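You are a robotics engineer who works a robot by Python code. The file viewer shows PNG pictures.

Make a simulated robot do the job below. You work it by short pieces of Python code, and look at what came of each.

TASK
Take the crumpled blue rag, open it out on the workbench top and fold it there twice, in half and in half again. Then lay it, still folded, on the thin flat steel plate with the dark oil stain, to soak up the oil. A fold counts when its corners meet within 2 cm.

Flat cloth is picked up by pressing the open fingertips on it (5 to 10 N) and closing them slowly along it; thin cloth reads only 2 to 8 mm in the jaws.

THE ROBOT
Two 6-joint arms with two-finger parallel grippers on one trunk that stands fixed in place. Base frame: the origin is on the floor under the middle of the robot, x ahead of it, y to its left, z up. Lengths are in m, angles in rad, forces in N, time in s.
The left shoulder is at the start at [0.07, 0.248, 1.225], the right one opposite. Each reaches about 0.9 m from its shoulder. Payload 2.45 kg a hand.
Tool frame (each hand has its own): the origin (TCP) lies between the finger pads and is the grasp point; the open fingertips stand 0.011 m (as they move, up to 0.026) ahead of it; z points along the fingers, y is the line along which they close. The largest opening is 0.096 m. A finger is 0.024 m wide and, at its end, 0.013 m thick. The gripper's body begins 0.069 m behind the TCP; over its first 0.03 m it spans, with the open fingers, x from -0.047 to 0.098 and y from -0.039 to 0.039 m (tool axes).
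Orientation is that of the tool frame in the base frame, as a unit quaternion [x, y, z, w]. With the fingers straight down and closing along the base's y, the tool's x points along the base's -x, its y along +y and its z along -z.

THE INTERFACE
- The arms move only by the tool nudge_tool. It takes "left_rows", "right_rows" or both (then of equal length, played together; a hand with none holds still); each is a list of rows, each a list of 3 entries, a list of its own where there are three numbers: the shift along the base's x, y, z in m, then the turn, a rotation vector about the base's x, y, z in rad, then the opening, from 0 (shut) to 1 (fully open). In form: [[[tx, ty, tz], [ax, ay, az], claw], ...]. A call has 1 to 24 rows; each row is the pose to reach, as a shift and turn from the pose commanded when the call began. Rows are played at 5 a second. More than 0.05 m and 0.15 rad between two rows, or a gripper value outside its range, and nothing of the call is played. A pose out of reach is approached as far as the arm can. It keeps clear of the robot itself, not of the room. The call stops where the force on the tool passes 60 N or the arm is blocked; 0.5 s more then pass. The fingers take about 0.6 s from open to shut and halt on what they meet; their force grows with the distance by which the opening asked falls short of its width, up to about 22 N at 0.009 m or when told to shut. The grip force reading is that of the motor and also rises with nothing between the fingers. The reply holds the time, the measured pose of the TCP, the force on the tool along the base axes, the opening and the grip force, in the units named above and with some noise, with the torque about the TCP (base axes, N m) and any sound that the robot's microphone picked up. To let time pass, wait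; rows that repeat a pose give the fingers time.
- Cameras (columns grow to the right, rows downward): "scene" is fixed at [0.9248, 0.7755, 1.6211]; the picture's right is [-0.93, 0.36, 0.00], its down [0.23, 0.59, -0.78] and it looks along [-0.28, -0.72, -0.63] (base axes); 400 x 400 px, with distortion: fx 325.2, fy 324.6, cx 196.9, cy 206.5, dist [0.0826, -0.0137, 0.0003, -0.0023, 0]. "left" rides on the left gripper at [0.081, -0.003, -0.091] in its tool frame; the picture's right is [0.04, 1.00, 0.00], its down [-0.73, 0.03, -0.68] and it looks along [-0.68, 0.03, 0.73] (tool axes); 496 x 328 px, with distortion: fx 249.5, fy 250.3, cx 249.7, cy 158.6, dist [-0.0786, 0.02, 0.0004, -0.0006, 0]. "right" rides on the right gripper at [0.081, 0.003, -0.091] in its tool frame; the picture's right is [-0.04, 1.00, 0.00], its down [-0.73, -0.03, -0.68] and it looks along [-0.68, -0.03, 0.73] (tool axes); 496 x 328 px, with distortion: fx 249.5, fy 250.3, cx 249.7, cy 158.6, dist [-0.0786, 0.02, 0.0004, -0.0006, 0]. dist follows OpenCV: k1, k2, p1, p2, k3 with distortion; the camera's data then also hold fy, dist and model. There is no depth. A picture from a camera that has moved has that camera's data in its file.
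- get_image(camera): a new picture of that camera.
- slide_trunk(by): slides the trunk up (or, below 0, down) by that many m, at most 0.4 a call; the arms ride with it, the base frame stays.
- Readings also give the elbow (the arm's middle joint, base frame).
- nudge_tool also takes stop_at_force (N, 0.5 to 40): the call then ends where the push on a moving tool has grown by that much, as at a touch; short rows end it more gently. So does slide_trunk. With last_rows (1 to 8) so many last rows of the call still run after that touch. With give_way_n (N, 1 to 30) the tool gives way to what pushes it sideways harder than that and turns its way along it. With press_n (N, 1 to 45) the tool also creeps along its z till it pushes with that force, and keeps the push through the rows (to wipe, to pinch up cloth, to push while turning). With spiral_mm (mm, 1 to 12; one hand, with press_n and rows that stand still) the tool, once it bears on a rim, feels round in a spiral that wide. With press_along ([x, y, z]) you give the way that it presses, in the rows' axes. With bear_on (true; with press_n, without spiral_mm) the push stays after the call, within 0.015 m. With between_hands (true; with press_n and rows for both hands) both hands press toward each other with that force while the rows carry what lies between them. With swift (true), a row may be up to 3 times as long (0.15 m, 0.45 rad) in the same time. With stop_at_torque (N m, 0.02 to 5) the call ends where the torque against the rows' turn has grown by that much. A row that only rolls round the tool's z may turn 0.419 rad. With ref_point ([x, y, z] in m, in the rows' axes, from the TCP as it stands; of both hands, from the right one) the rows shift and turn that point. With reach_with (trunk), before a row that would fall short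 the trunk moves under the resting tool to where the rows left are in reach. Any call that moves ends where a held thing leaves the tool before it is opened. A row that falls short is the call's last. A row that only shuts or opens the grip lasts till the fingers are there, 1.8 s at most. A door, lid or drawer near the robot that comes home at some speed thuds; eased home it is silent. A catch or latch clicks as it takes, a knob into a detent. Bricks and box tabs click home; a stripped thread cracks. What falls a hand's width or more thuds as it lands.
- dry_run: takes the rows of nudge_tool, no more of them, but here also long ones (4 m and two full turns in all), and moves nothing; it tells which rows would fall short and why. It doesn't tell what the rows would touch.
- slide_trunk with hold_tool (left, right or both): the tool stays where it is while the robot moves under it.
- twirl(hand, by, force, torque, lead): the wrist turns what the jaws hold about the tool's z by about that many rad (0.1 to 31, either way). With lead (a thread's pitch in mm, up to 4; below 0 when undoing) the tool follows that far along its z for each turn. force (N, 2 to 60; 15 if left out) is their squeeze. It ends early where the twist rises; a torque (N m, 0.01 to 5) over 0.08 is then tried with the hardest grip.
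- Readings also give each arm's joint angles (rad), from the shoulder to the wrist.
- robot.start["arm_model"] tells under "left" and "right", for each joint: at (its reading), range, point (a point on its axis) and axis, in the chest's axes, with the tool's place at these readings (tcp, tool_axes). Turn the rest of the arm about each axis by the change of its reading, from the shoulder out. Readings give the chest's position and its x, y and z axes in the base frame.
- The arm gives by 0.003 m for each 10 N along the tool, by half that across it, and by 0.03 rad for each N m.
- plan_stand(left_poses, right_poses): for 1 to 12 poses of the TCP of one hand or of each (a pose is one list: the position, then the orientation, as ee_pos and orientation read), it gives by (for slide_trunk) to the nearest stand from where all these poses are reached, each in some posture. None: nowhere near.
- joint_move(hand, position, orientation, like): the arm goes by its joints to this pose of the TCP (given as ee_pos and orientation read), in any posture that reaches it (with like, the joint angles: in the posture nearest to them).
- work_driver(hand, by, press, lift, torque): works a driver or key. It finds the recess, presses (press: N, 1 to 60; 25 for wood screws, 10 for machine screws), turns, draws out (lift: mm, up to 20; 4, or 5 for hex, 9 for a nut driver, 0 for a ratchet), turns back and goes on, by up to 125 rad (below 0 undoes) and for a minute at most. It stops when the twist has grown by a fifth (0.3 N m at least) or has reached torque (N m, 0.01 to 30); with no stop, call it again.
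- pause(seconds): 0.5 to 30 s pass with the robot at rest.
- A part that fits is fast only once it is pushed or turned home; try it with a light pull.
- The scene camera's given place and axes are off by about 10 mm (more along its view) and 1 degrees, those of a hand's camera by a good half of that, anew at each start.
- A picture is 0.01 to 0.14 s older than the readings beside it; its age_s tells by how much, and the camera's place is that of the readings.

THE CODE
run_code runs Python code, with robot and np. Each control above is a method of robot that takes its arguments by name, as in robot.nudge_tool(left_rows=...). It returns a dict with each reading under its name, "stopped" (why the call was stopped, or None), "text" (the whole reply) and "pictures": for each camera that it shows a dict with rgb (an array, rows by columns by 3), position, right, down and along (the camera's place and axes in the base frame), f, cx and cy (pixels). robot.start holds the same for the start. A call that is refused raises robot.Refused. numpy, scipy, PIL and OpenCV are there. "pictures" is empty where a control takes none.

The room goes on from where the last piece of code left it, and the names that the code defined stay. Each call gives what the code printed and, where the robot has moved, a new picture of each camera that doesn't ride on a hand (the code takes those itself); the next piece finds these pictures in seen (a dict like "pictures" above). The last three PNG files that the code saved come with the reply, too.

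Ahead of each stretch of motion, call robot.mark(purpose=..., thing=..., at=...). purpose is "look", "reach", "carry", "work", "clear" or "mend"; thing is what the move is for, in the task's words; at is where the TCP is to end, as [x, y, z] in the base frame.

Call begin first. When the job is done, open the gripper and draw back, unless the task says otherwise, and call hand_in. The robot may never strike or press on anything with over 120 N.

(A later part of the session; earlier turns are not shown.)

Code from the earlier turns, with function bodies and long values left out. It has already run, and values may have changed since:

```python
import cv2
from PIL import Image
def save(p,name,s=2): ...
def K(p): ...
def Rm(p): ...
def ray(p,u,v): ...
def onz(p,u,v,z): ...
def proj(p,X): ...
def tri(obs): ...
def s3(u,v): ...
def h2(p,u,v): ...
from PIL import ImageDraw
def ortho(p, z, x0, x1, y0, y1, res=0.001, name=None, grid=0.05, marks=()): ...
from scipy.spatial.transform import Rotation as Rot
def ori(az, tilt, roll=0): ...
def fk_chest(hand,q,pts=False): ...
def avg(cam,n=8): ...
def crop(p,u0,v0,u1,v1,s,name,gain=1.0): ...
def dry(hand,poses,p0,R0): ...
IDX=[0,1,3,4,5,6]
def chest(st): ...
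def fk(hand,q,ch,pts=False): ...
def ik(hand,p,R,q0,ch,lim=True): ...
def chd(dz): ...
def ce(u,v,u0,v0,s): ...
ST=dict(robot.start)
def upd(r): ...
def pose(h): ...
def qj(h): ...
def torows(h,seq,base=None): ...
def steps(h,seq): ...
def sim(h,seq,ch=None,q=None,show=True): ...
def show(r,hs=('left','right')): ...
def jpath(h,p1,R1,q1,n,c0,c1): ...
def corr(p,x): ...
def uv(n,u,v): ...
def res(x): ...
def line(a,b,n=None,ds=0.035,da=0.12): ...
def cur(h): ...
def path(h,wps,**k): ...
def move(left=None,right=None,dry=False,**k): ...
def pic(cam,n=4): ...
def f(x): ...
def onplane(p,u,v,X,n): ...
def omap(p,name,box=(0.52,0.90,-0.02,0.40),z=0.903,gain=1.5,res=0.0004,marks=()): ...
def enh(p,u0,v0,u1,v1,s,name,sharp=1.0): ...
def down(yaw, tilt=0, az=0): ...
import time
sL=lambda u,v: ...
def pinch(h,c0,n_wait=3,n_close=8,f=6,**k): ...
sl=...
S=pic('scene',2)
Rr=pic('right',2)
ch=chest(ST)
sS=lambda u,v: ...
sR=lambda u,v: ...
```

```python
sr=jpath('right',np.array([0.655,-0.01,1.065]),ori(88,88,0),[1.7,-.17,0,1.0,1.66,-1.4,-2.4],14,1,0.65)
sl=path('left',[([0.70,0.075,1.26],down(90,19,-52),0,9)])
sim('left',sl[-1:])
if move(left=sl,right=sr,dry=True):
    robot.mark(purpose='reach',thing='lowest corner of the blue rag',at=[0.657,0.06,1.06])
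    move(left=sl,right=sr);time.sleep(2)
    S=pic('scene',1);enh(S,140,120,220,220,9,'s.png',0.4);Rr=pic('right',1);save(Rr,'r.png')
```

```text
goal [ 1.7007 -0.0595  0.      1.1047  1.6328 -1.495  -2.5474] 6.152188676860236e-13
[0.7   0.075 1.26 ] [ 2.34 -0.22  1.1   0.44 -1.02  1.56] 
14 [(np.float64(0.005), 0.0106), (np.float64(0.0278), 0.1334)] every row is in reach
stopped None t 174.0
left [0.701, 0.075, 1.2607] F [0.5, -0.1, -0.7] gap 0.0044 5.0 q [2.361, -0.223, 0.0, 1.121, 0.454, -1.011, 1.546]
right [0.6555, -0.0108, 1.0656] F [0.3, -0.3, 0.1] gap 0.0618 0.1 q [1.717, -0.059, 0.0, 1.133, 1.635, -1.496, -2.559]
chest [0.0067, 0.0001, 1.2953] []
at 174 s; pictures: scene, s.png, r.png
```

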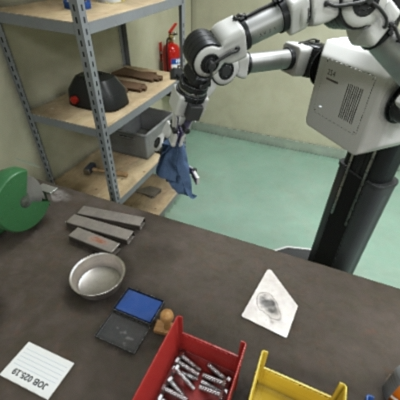

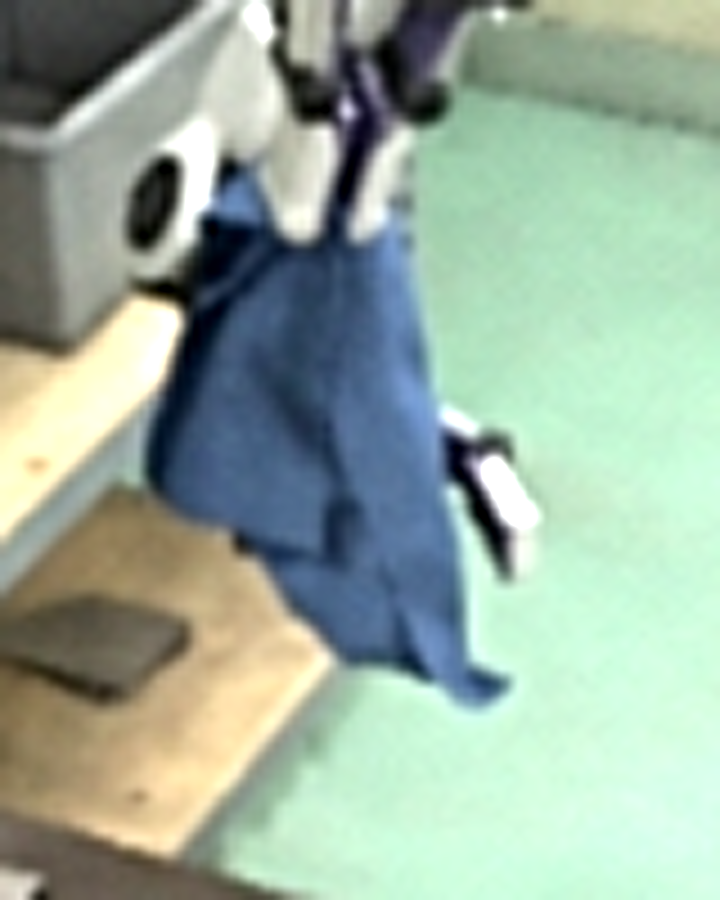

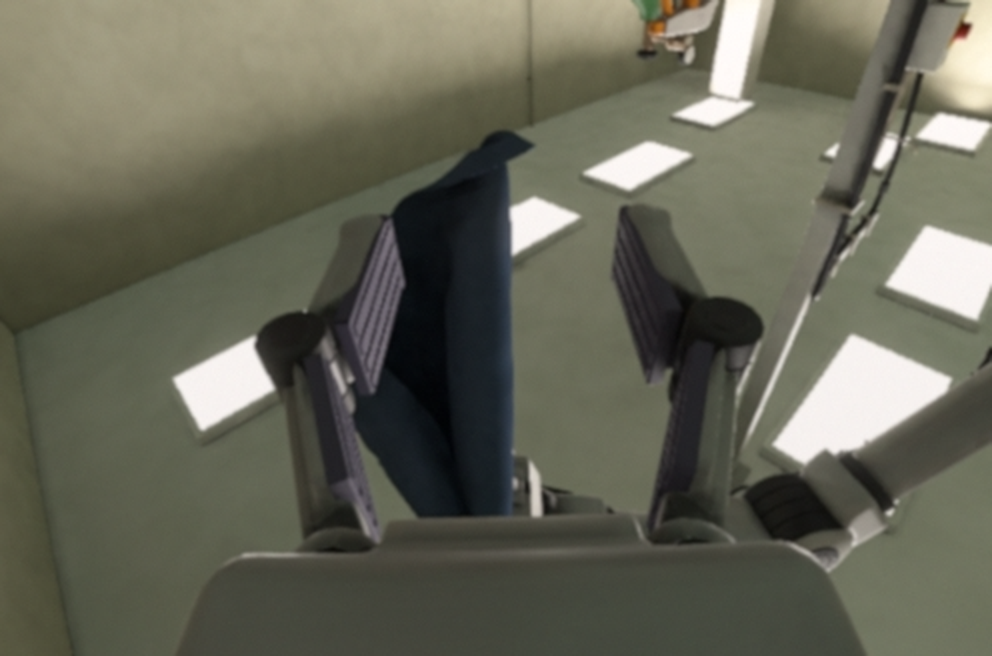

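```python
S=pic('scene',3);Rr=pic('right',3)
enh(Rr,175,50,295,170,8,'r.png',0.5)
g=dict(Rr);crop(Rr,175,50,295,170,8,'r.png',3.0)
sS=lambda u,v:(S,*ce(u,v,140,120,9))
for n,o in dict(B=[sS(512,685),h2(Rr,534,146)],bend=[sS(478,708),h2(Rr,503,130)],x=[sS(338,662),h2(Rr,400,200)]).items(): print(n,*tri(o))
```

```text
B [0.6472 0.0797 1.0604] [0.0013, 0.0013]
bend [0.6589 0.08   1.0543] [0.0012, 0.0012]
x [0.7025 0.0749 1.0803] [0.0022, 0.0022]
at 174 s; pictures: r.png
```

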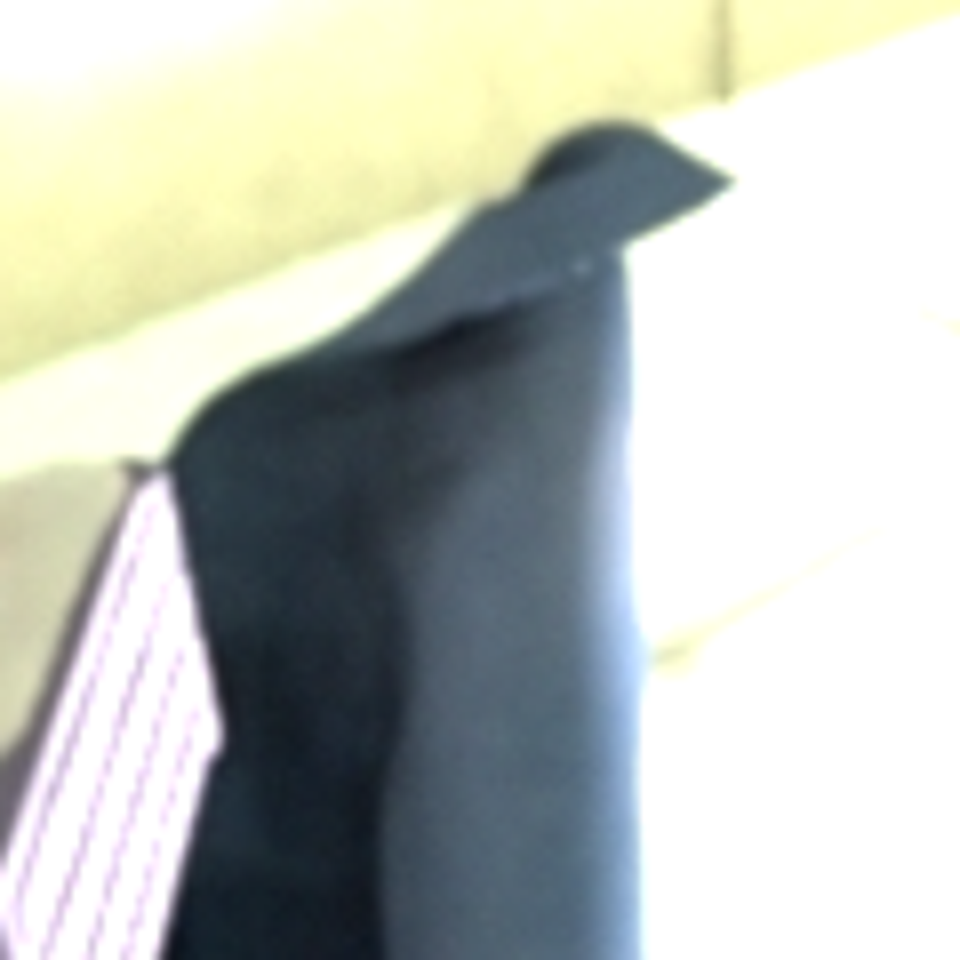

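```python
Rg=ori(88,88,0);pg=np.array([0.657,0.072,1.06])
sr=path('right',[(pg,Rg,0.56,5),(pg,Rg,0,3),(pg,Rg,0,1)])
if move(right=sr,dry=True):
    move(right=sr)
    S=pic('scene',1);enh(S,140,120,220,220,9,'s.png',0.4);Rr=pic('right',1);crop(Rr,150,40,350,260,4,'r.png',2.0)
```

```text
9 [(np.float64(0.0166), 0.0013)] every row is in reach
stopped None t 181.9
right [0.6588, 0.0742, 1.0587] F [0.6, 0.4, 0.6] gap 0.0014 22.0 q [1.67, -0.208, 0.0, 1.028, 1.756, -1.414, -2.512]
chest [0.0067, 0.0005, 1.2953] []
at 182 s; pictures: scene, s.png, r.png
```

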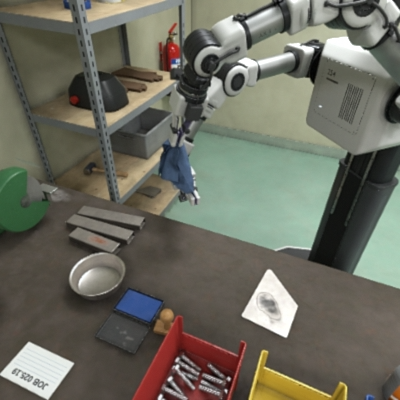

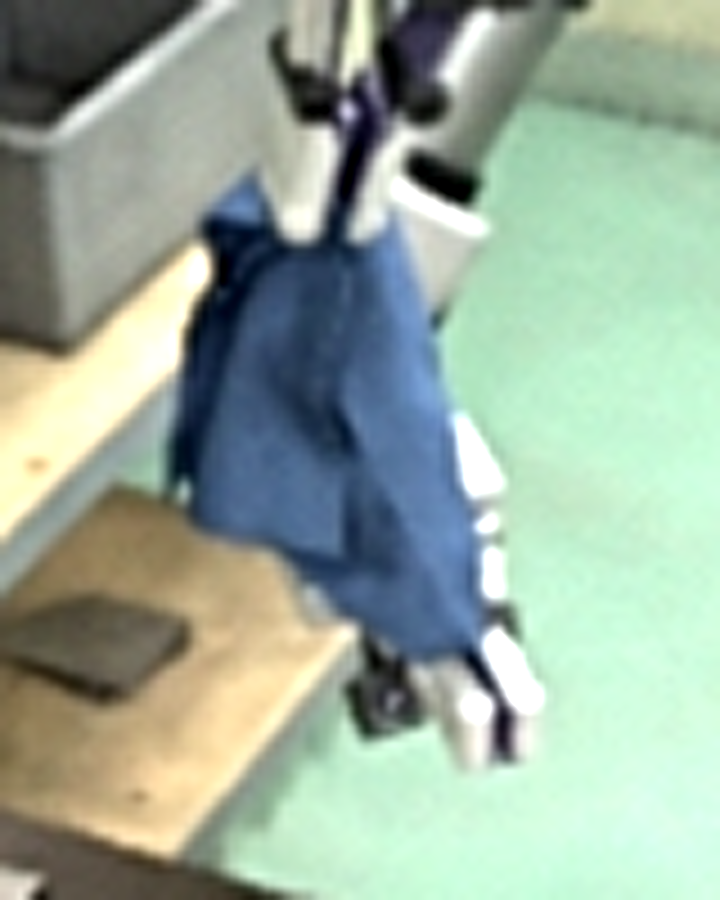

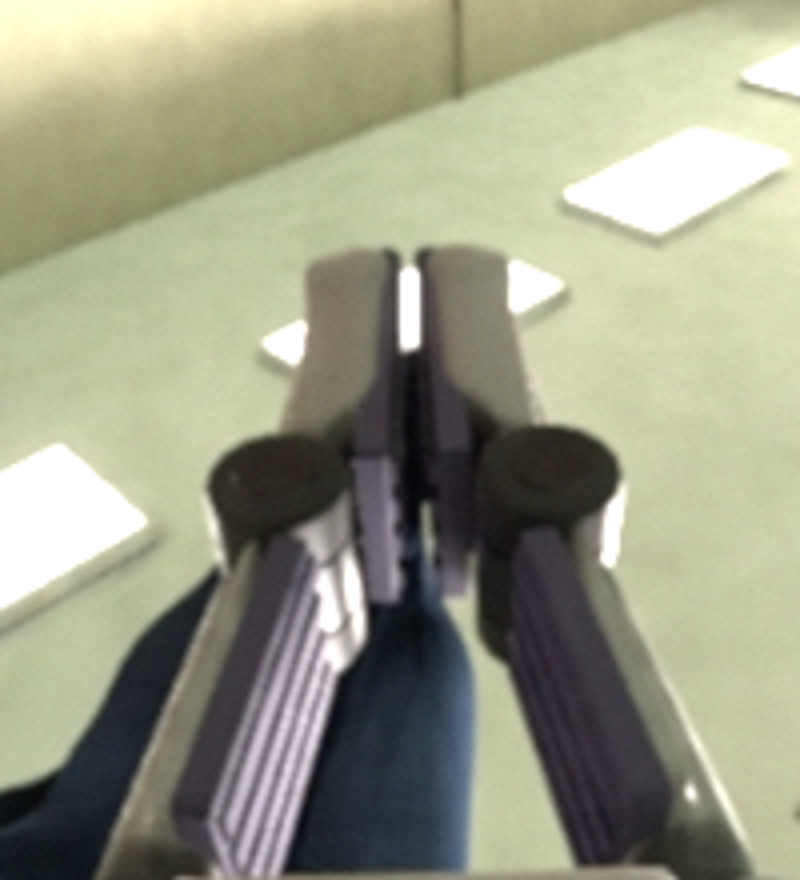

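```python
pR0,RR0=pose('right');pL0,RL0=pose('left')
n=23;sr=[];sl=[]
RLe=down(90,68,-80);rvL=(RLe*RL0.inv()).as_rotvec()
gL0=pL0+RL0.as_matrix()[:,2]*0.015;v0=gL0-pR0;print(v0,np.linalg.norm(v0))
for i in range(1,n+1):
    s=i/n
    pR=pR0+(np.array([0.67,0.045,1.275])-pR0)*s;RR=ori(88-3*s,88,180*s)
    ang=np.radians(140)*s;rad=0.18-0.015*min(1,4*s)
    v=np.array([v0[0]*(1-s)+0.01*s,rad*np.sin(ang),rad*np.cos(ang)])
    RL=Rot.from_rotvec(rvL*s)*RL0
    sr.append((pR,RR,0));sl.append((pR+v-RL.as_matrix()[:,2]*0.015,RL,0))
sim('right',sr[::4]+sr[-1:]);sim('left',sl[::4]+sl[-1:]);move(left=sl,right=sr,dry=True)
```

```text
[ 0.0452 -0.0029  0.1877] 0.19311543349758312
[0.659 0.073 1.068] [ 1.68 -0.21  1.02  1.76 -1.41 -2.36] 
[0.661 0.068 1.106] [ 1.78 -0.21  1.11  1.77 -1.42 -1.8 ] 
[0.663 0.063 1.143] [ 1.87 -0.2   1.18  1.78 -1.43 -1.24] 
[0.665 0.058 1.181] [ 1.95 -0.2   1.23  1.78 -1.44 -0.65] 
[0.667 0.053 1.219] [ 2.03 -0.19  1.27  1.78 -1.44 -0.07] 
[0.669 0.048 1.256] [ 2.1  -0.19  1.29  1.78 -1.44  0.53] 
[0.67  0.045 1.275] [ 2.14 -0.18  1.3   1.78 -1.43  0.84] 
[0.7   0.096 1.258] [ 2.35 -0.17  1.14  0.47 -1.    1.49] 
[0.696 0.159 1.263] [ 2.37  0.01  1.21  0.55 -1.01  1.3 ] 
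[0.692 0.206 1.25 ] [ 2.34  0.15  1.24  0.63 -1.04  1.14] 
[0.688 0.23  1.222] [ 2.27  0.25  1.25  0.74 -1.08  0.98] 
[0.684 0.225 1.189] [ 2.18  0.29  1.27  0.91 -1.13  0.82] 
[0.68  0.191 1.162] [ 2.09  0.26  1.29  1.11 -1.19  0.68] 
[0.678 0.165 1.154] [ 2.06  0.22  1.3   1.22 -1.23  0.63] 
23 [(np.float64(0.0211), 0.0392), (np.float64(0.0095), 0.1367)] every row is in reach
at 182 s; pictures: scene
```

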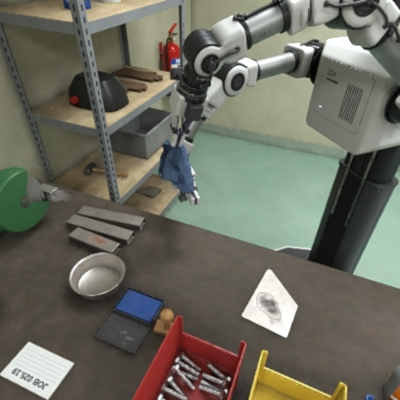

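```python
robot.mark(purpose='work',thing='open out the blue rag between both hands',at=[0.67,0.045,1.275])
r=move(left=sl,right=sr)
if r['stopped'] is None:
    p,R=pose('left')
    move(left=path('left',[(p,R,0.4,2),([0.675,0.20,1.11],down(90,70,-80),0.7,3)]));time.sleep(2.5)
S=pic('scene',1);enh(S,140,100,250,250,6,'s.png',0.4);L=pic('left',1);save(L,'l.png');Rr=pic('right',1);save(Rr,'r.png')
```

```text
stopped None t 187.8
left [0.6764, 0.1634, 1.153] F [0.5, 0.6, -0.6] gap 0.0044 5.3 q [2.079, 0.22, 0.0, 1.34, 1.22, -1.215, 0.606]
right [0.6679, 0.0438, 1.2735] F [-0.5, -0.2, -0.9] gap 0.0014 21.7 q [2.154, -0.18, 0.0, 1.326, 1.78, -1.445, 0.812]
chest [0.0062, 0.0016, 1.2942] []
stopped None t 190.2
left [0.6732, 0.2004, 1.1097] F [-0.5, -0.7, -0.7] gap 0.0676 0.0 q [1.965, 0.291, 0.0, 1.264, 1.201, -1.281, 0.552]
chest [0.0062, 0.0019, 1.2942] []
at 195 s; pictures: scene, s.png, l.png, r.png
```

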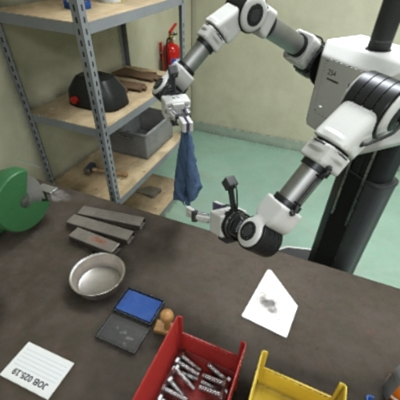

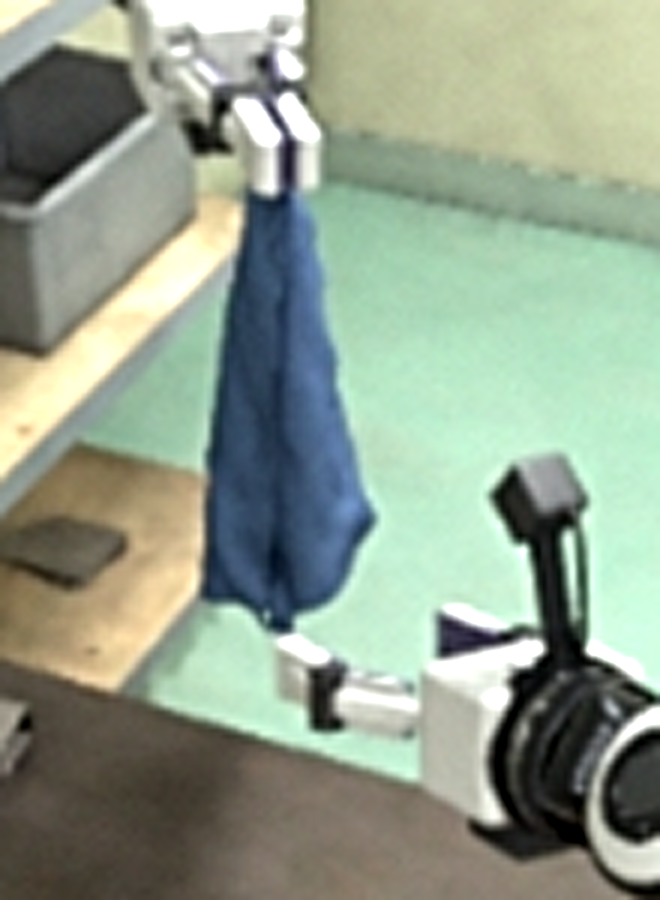

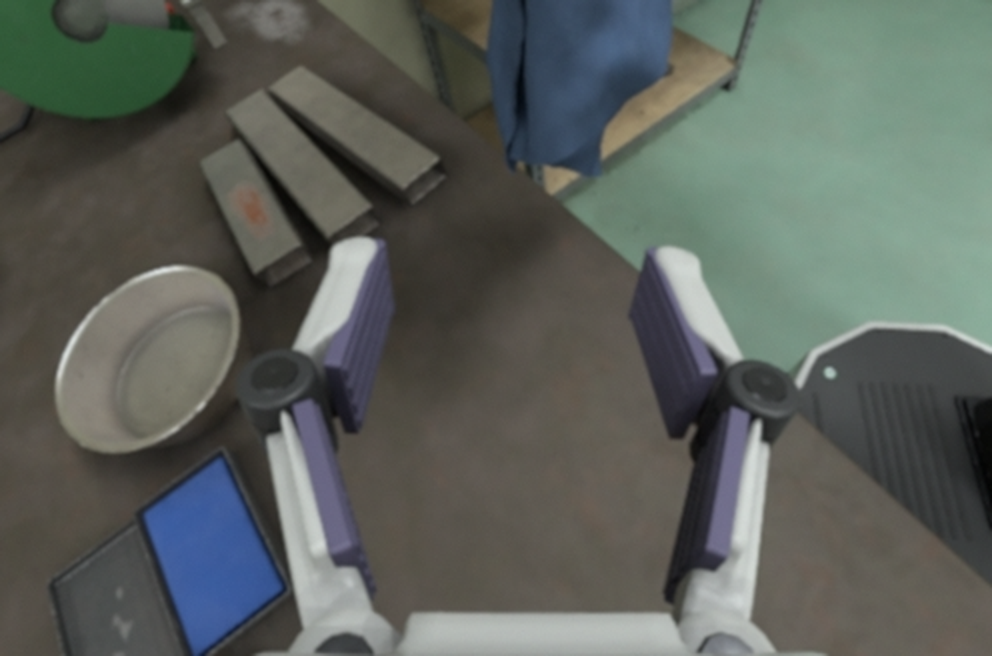

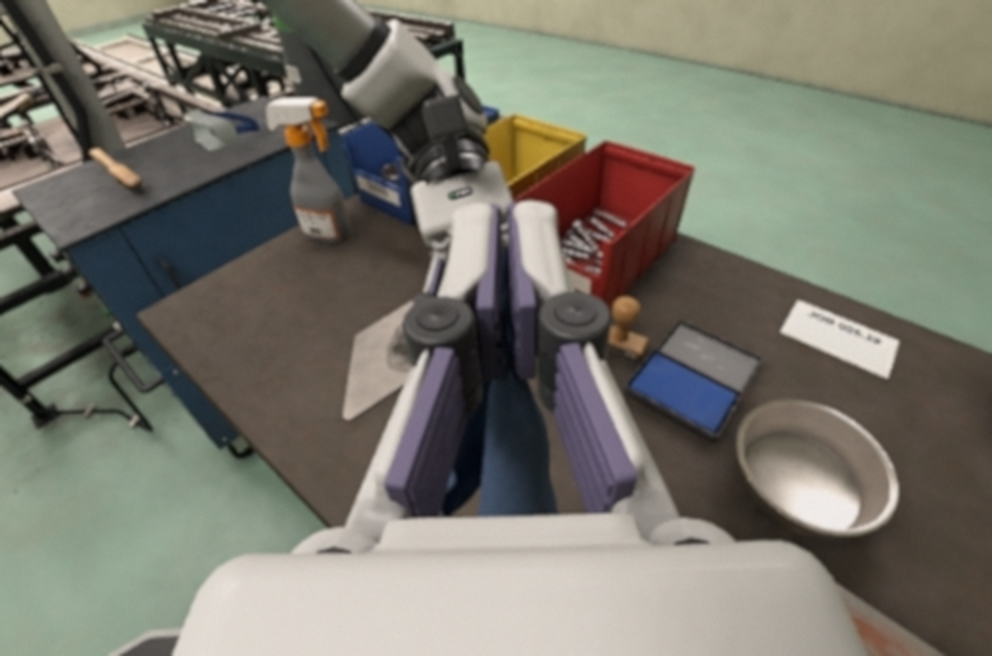

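```python
S=pic('scene',4);L=pic('left',3)
enh(S,165,150,215,215,15,'s.png',0.7);enh(L,230,0,350,100,10,'l.png',0.6)
print(proj(S,[[0.668,0.045,z] for z in (1.27,1.1,1.05,1.0,0.95)]),proj(L,[[0.668,0.045,z] for z in (1.27,1.1,1.05,1.0,0.95)]))
```

```text
[[184.6383 123.3357]
 [185.6039 179.077 ]
 [185.8309 193.0308]
 [186.0378 206.0933]
 [186.2273 218.3568]] [[  445.1349 -6353.0912]
 [  285.1348     0.187 ]
 [  285.9854    50.1567]
 [  286.4694    85.9486]
 [  286.7536   112.6707]]
at 195 s; pictures: s.png, l.png
```

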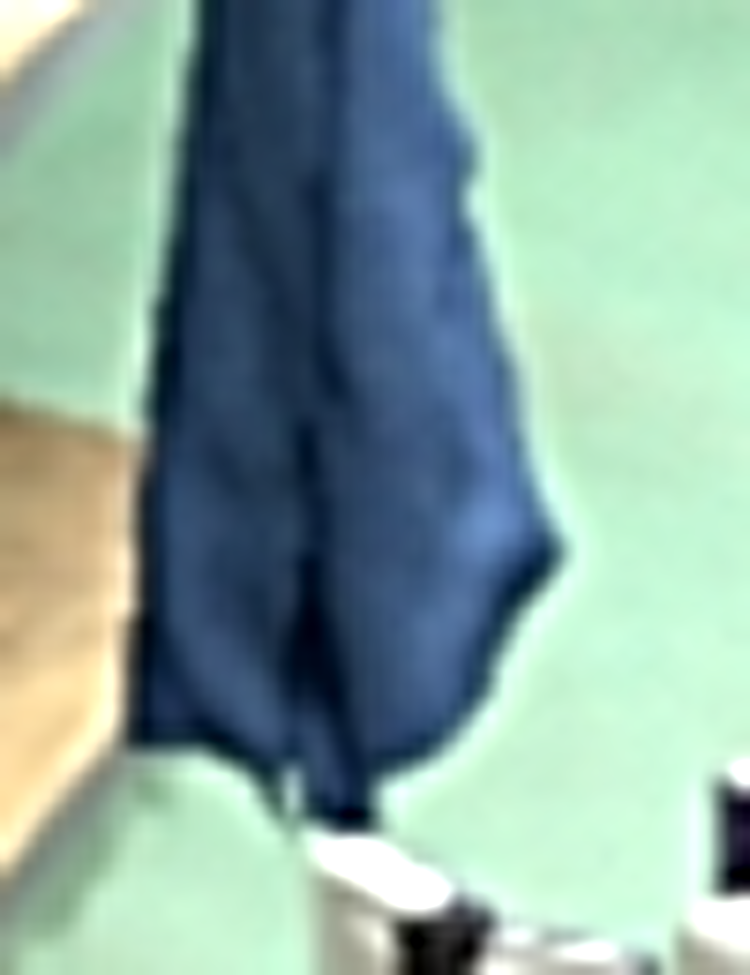

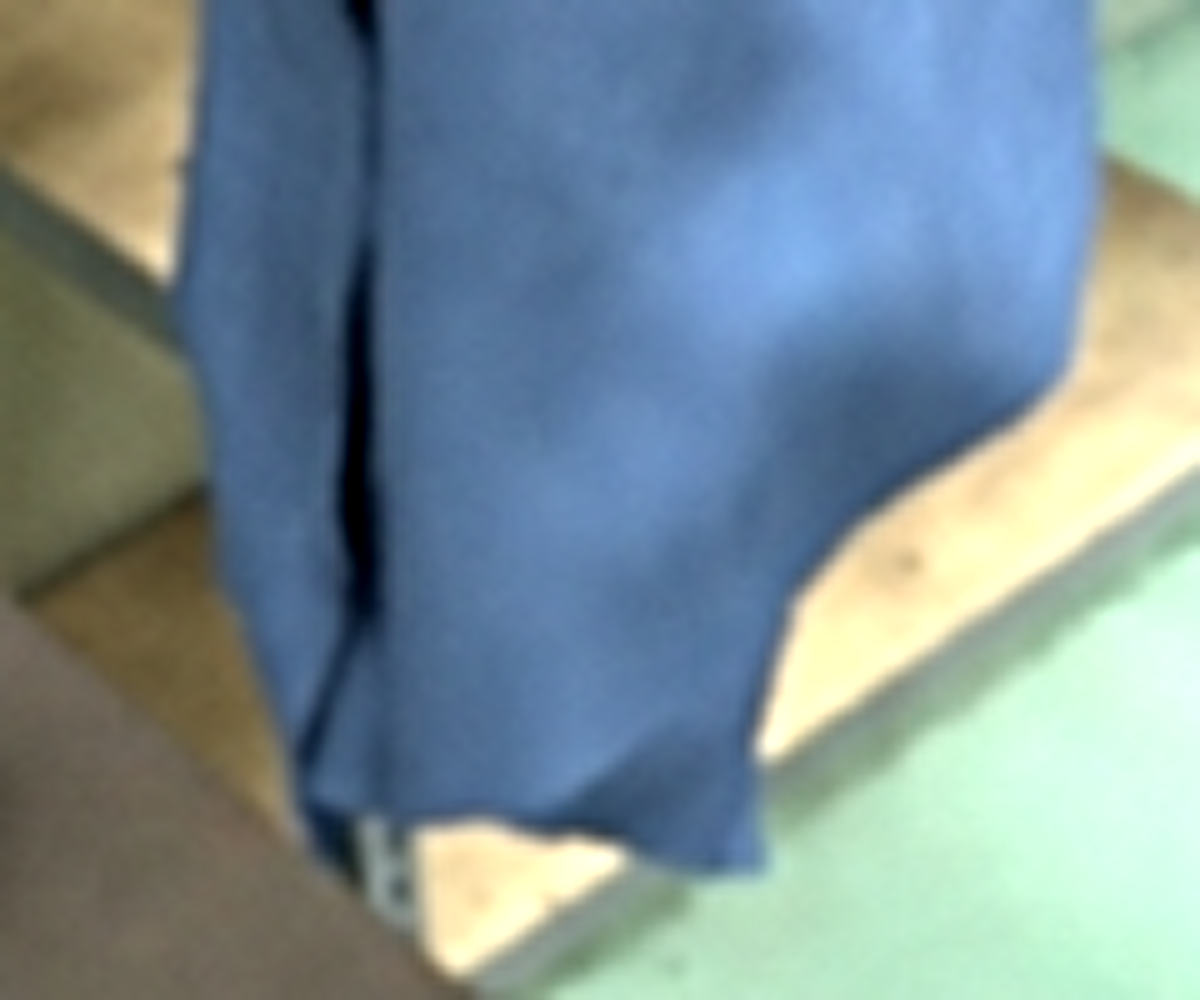

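```python
G=np.array([0.668,0.045,1.265])
Ls=dict(a=(340,870),b=(305,800),c=(765,872),d=(1070,375),e=(178,300),f=(360,620),g=(365,240))
Ss=dict(p=(290,825),q=(370,825),r=(133,745),s=(565,550),t=(305,560),u=(300,790),w=(440,750))
for k,l in Ls.items():
    for j,s_ in Ss.items():
        X,e=tri([(L,*ce(*l,230,0,10)),(S,*ce(*s_,165,150,15))])
        if e[0]<0.004 and np.linalg.norm(X[:2]-G[:2])<0.13: print(k,j,X,e,np.linalg.norm(X-G).round(3))
```

```text
a p [0.6876 0.0822 1.039 ] [0.0005, 0.0005] 0.23
a q [0.6822 0.1069 1.0601] [0.0032, 0.0032] 0.214
a u [0.6866 0.0891 1.0498] [0.003, 0.003] 0.22
a w [0.6773 0.1337 1.0927] [0.0003, 0.0003] 0.194
b p [0.6896 0.0833 1.0445] [0.003, 0.003] 0.225
b u [0.6884 0.0894 1.0543] [0.0004, 0.0004] 0.216
b w [0.6787 0.1344 1.0965] [0.0028, 0.0028] 0.191
c q [0.6462 0.0207 0.9781] [0.0036, 0.0036] 0.289
d s [0.6253 0.0672 1.0798] [0.0008, 0.0008] 0.191
e t [0.69   0.1    1.1138] [0.001, 0.001] 0.162
f r [0.6957 0.0088 1.0063] [0.0018, 0.0018] 0.263
g s [0.6676 0.1656 1.1579] [0.0023, 0.0023] 0.161
g t [0.6813 0.0747 1.0976] [0.0015, 0.0015] 0.17
at 195 s; pictures: none, as the robot has not moved
```

```python
S=pic('scene',20);L=pic('left',12);Rr=pic('right',6)
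def blue(p,u0,v0,u1,v1,s,name,lo=None,hi=None,sh=1.0):
    a=p['rgb'][v0:v1,u0:u1].astype(np.float32);a=cv2.resize(a,None,fx=s,fy=s,interpolation=cv2.INTER_CUBIC)
    m=(a[...,2]>a[...,0]*1.35)&(a[...,2]>a[...,1]*1.1);g=a[...,2];g=g+sh*(g-cv2.GaussianBlur(g,(0,0),2*s))
    lo=np.percentile(g[m],1) if lo is None else lo;hi=np.percentile(g[m],99.5) if hi is None else hi
    o=np.repeat(np.clip((g-lo)/(hi-lo)*255,0,255)[...,None],3,2);o[~m]=a[~m]*[0.9,0.7,0.4]
    Image.fromarray(np.clip(o,0,255).astype(np.uint8)).save(name)
blue(S,165,125,215,215,12,'s.png');blue(L,230,0,350,100,9,'l.png');crop(Rr,200,170,300,265,8,'r.png',2.0)
```

```text
at 195 s; pictures: s.png, l.png, r.png
```

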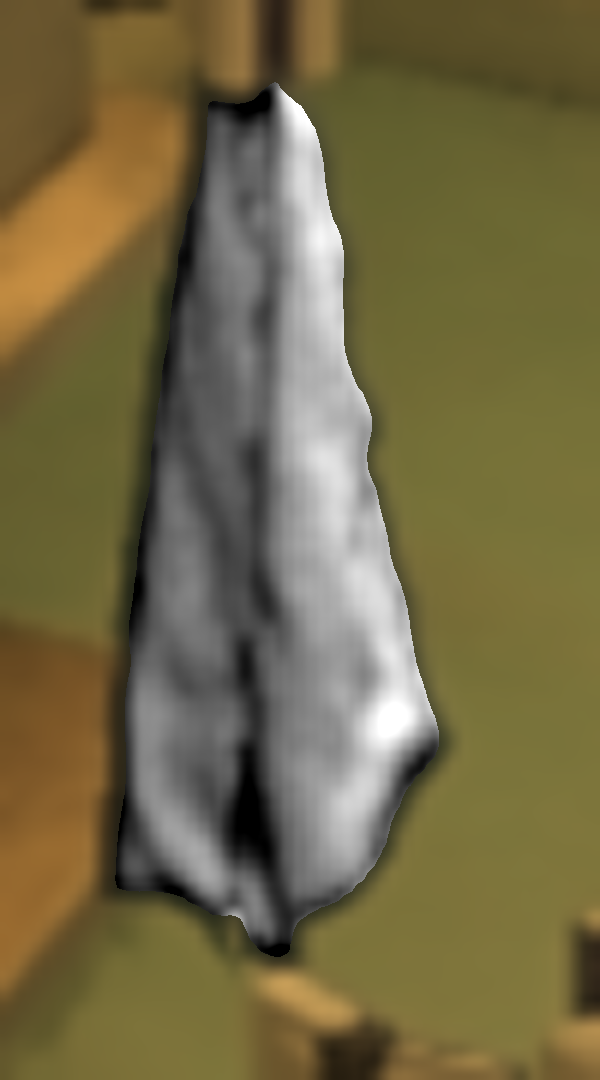

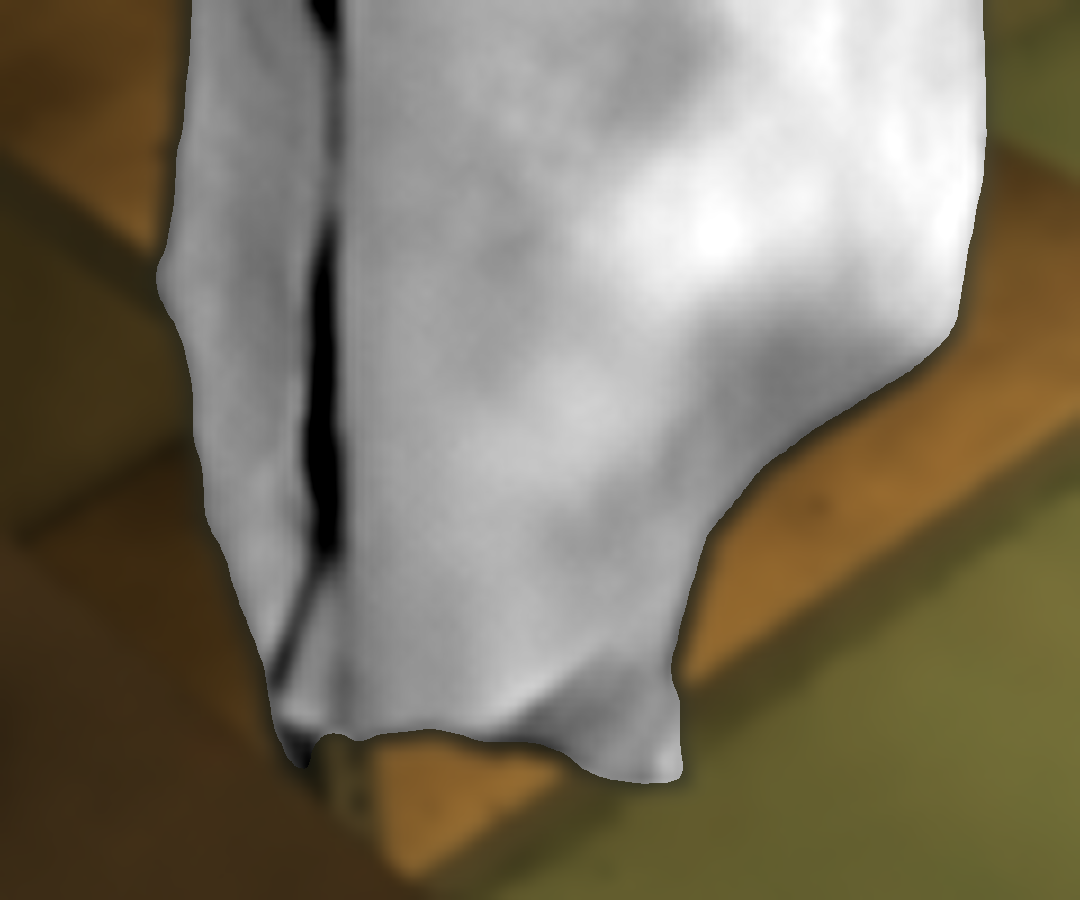

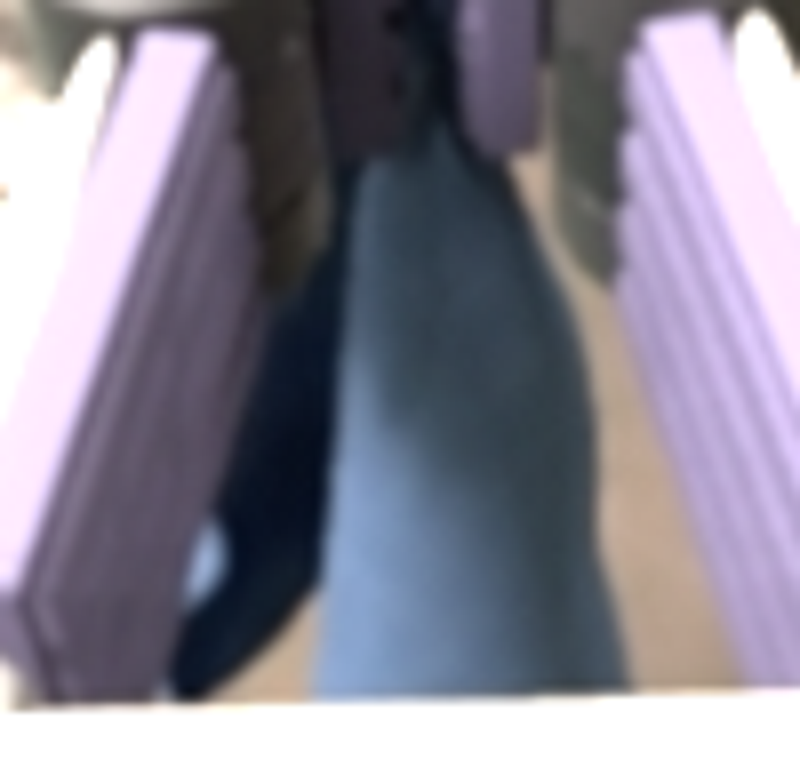

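```python
def epi(P,uvs,Q,u0,v0,u1,v1,s,name,zs,gain=1.6):
    a=np.clip(Q['rgb'][v0:v1,u0:u1]*gain,0,255).astype(np.uint8);I=Image.fromarray(a).resize(((u1-u0)*s,(v1-v0)*s),Image.BICUBIC);D=ImageDraw.Draw(I)
    cols=['red','yellow','magenta','lime','orange','cyan','white']
    for (k,(u,v)),c in zip(uvs.items(),cols):
        pts=[onz(P,u,v,z) for z in zs];px=(proj(Q,pts)-[u0,v0]+.5)*s
        D.line([tuple(x) for x in px],fill=c)
        for X,x in zip(pts,px): D.ellipse([x[0]-2,x[1]-2,x[0]+2,x[1]+2],fill=c);D.text((x[0]+3,x[1]),'%s%.2f'%(k,X[2]),fill=c)
        print(k,[tuple(X.round(3).tolist()) for X in pts[::2]])
    I.save(name)
epi(L,{k:ce(*Ls[k],230,0,10) for k in 'abcdef'},S,160,165,215,220,20,'s.png',np.arange(0.96,1.13,0.02))
```

```text
a [(0.702, 0.009, 0.96), (0.695, 0.046, 1.0), (0.687, 0.084, 1.04), (0.68, 0.121, 1.08), (0.672, 0.159, 1.12)]
b [(0.708, -0.004, 0.96), (0.7, 0.035, 1.0), (0.692, 0.075, 1.04), (0.683, 0.114, 1.08), (0.675, 0.154, 1.12)]
c [(0.644, 0.008, 0.96), (0.646, 0.046, 1.0), (0.647, 0.084, 1.04), (0.649, 0.121, 1.08), (0.65, 0.159, 1.12)]
d [(0.6, -0.094, 0.96), (0.608, -0.041, 1.0), (0.617, 0.013, 1.04), (0.625, 0.066, 1.08), (0.633, 0.12, 1.12)]
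e [(0.742, -0.118, 0.96), (0.729, -0.061, 1.0), (0.715, -0.004, 1.04), (0.701, 0.053, 1.08), (0.688, 0.111, 1.12)]
f [(0.704, -0.041, 0.96), (0.696, 0.004, 1.0), (0.689, 0.05, 1.04), (0.681, 0.095, 1.08), (0.673, 0.14, 1.12)]
at 195 s; pictures: s.png
```

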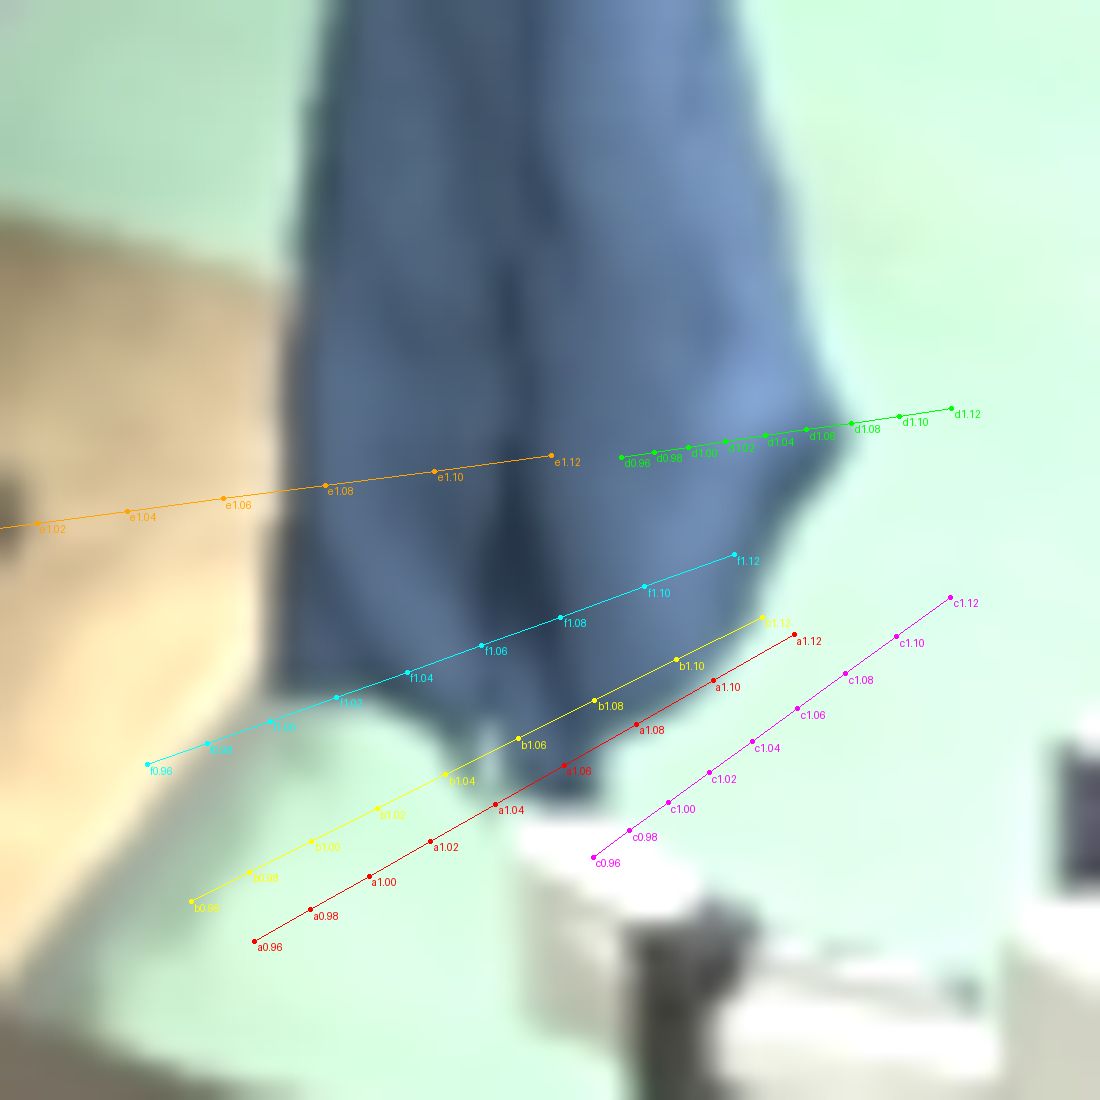

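```python
sr=path('right',[([0.72,0.0,1.275],ori(45,88,180),0,10)])
sl=path('left',[([0.64,0.115,1.10],ori(-45,72,180),0.6,10)])
sim('right',sr[::3]);sim('left',sl[::3])
if move(left=sl,right=sr,dry=True):
    robot.mark(purpose='reach',thing='side corner of the blue rag',at=[0.70,0.045,1.08])
    move(left=sl,right=sr);time.sleep(3)
    S=pic('scene',1);enh(S,130,110,220,230,8,'s.png',0.4);L=pic('left',1);save(L,'l.png')
```

```text
[0.673 0.039 1.274] [ 2.16 -0.18  1.36  1.83 -1.4   0.79] 
[0.689 0.026 1.274] [ 2.22 -0.19  1.49  2.02 -1.29  0.69] 
[0.704 0.013 1.275] [ 2.27 -0.22  1.59  2.24 -1.2   0.6 ] 
[0.72  0.    1.275] [ 2.3  -0.27  1.66  2.49 -1.12  0.51] 
[0.67  0.192 1.109] [ 1.98  0.28  1.33  1.28 -1.23  0.52] 
[0.66  0.166 1.106] [ 2.05  0.24  1.57  1.56 -1.1   0.38] 
[0.65  0.141 1.103] [ 2.09  0.16  1.76  1.91 -1.06  0.23] 
[0.64  0.115 1.1  ] [ 2.12  0.02  1.92  2.28 -1.12  0.15] 
10 [(np.float64(0.0092), 0.0686), (np.float64(0.0068), 0.0701)] every row is in reach
stopped None t 197.5
left [0.6418, 0.1159, 1.0999] F [-0.6, 0.4, 0.0] gap 0.0575 0.0 q [2.126, 0.017, 0.0, 1.92, 2.278, -1.11, 0.157]
right [0.7188, -0.0004, 1.2771] F [0.0, -0.4, -0.6] gap 0.0021 21.8 q [2.32, -0.274, 0.0, 1.676, 2.489, -1.117, 0.515]
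chest [0.005, 0.0007, 1.2937] []
at 199 s; pictures: scene, s.png, l.png
```

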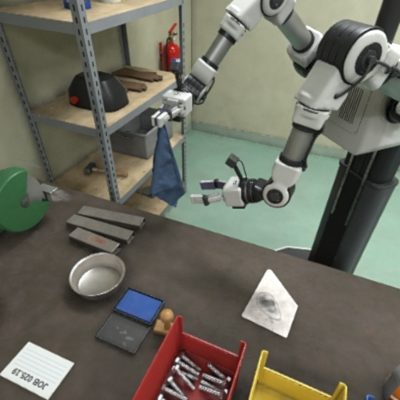

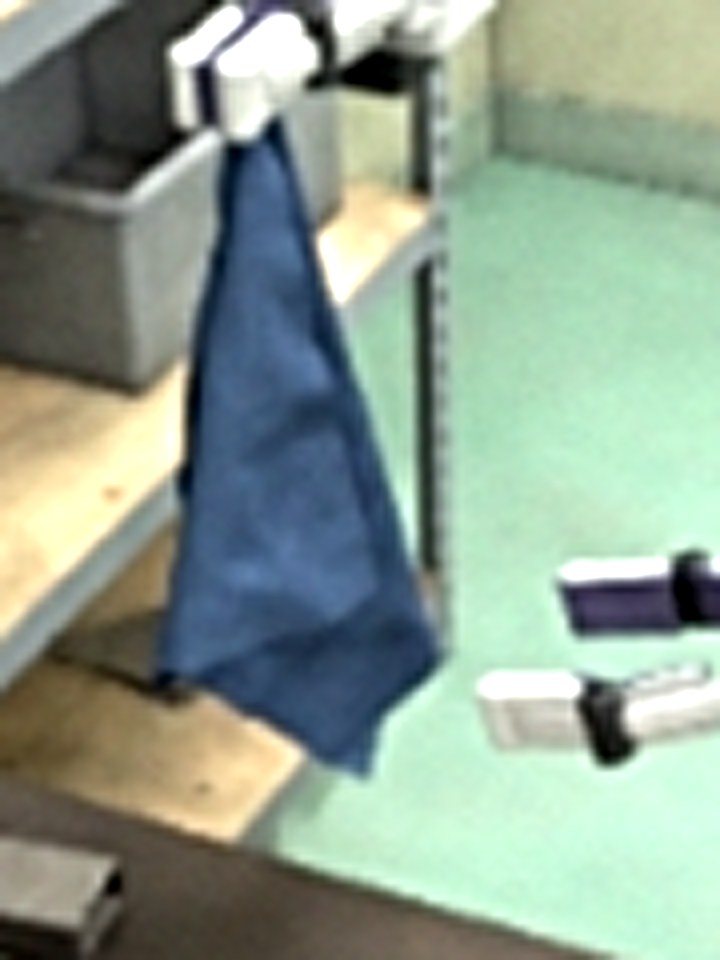

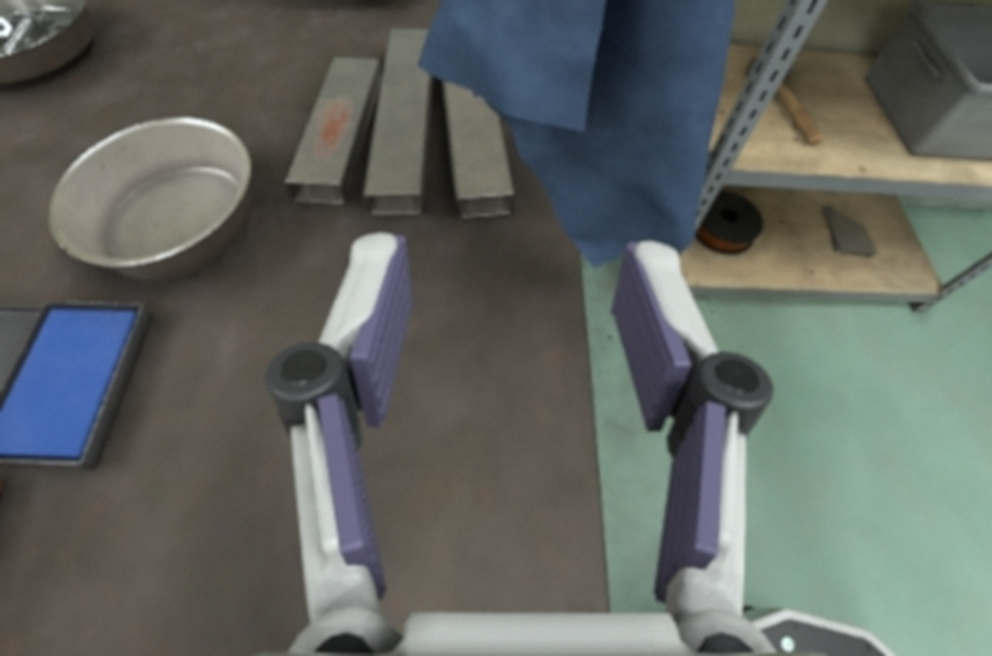

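```python
S=pic('scene',12);L=pic('left',6)
blue(S,145,140,195,215,14,'s.png');blue(L,195,0,385,145,7,'l.png')
epi(L,{k:uv('L',*v) for k,v in dict(c=(585,130),l=(419,65),D=(596,266),r=(688,250),m=(605,0)).items()},S,140,155,200,215,18,'o1.png',np.arange(0.96,1.17,0.02))
```

```text
c [(0.769, -0.099, 0.96), (0.742, -0.057, 1.0), (0.716, -0.016, 1.04), (0.689, 0.026, 1.08), (0.663, 0.068, 1.12), (0.637, 0.11, 1.16)]
l [(0.909, -0.059, 0.96), (0.86, -0.024, 1.0), (0.811, 0.012, 1.04), (0.761, 0.047, 1.08), (0.712, 0.082, 1.12), (0.663, 0.117, 1.16)]
D [(0.685, -0.012, 0.96), (0.672, 0.016, 1.0), (0.659, 0.043, 1.04), (0.647, 0.071, 1.08), (0.634, 0.098, 1.12), (0.621, 0.126, 1.16)]
r [(0.653, -0.064, 0.96), (0.645, -0.028, 1.0), (0.638, 0.008, 1.04), (0.63, 0.044, 1.08), (0.623, 0.08, 1.12), (0.615, 0.116, 1.16)]
m [(0.874, -0.253, 0.96), (0.831, -0.186, 1.0), (0.787, -0.119, 1.04), (0.743, -0.052, 1.08), (0.7, 0.014, 1.12), (0.656, 0.081, 1.16)]
at 199 s; pictures: s.png, l.png, o1.png
```

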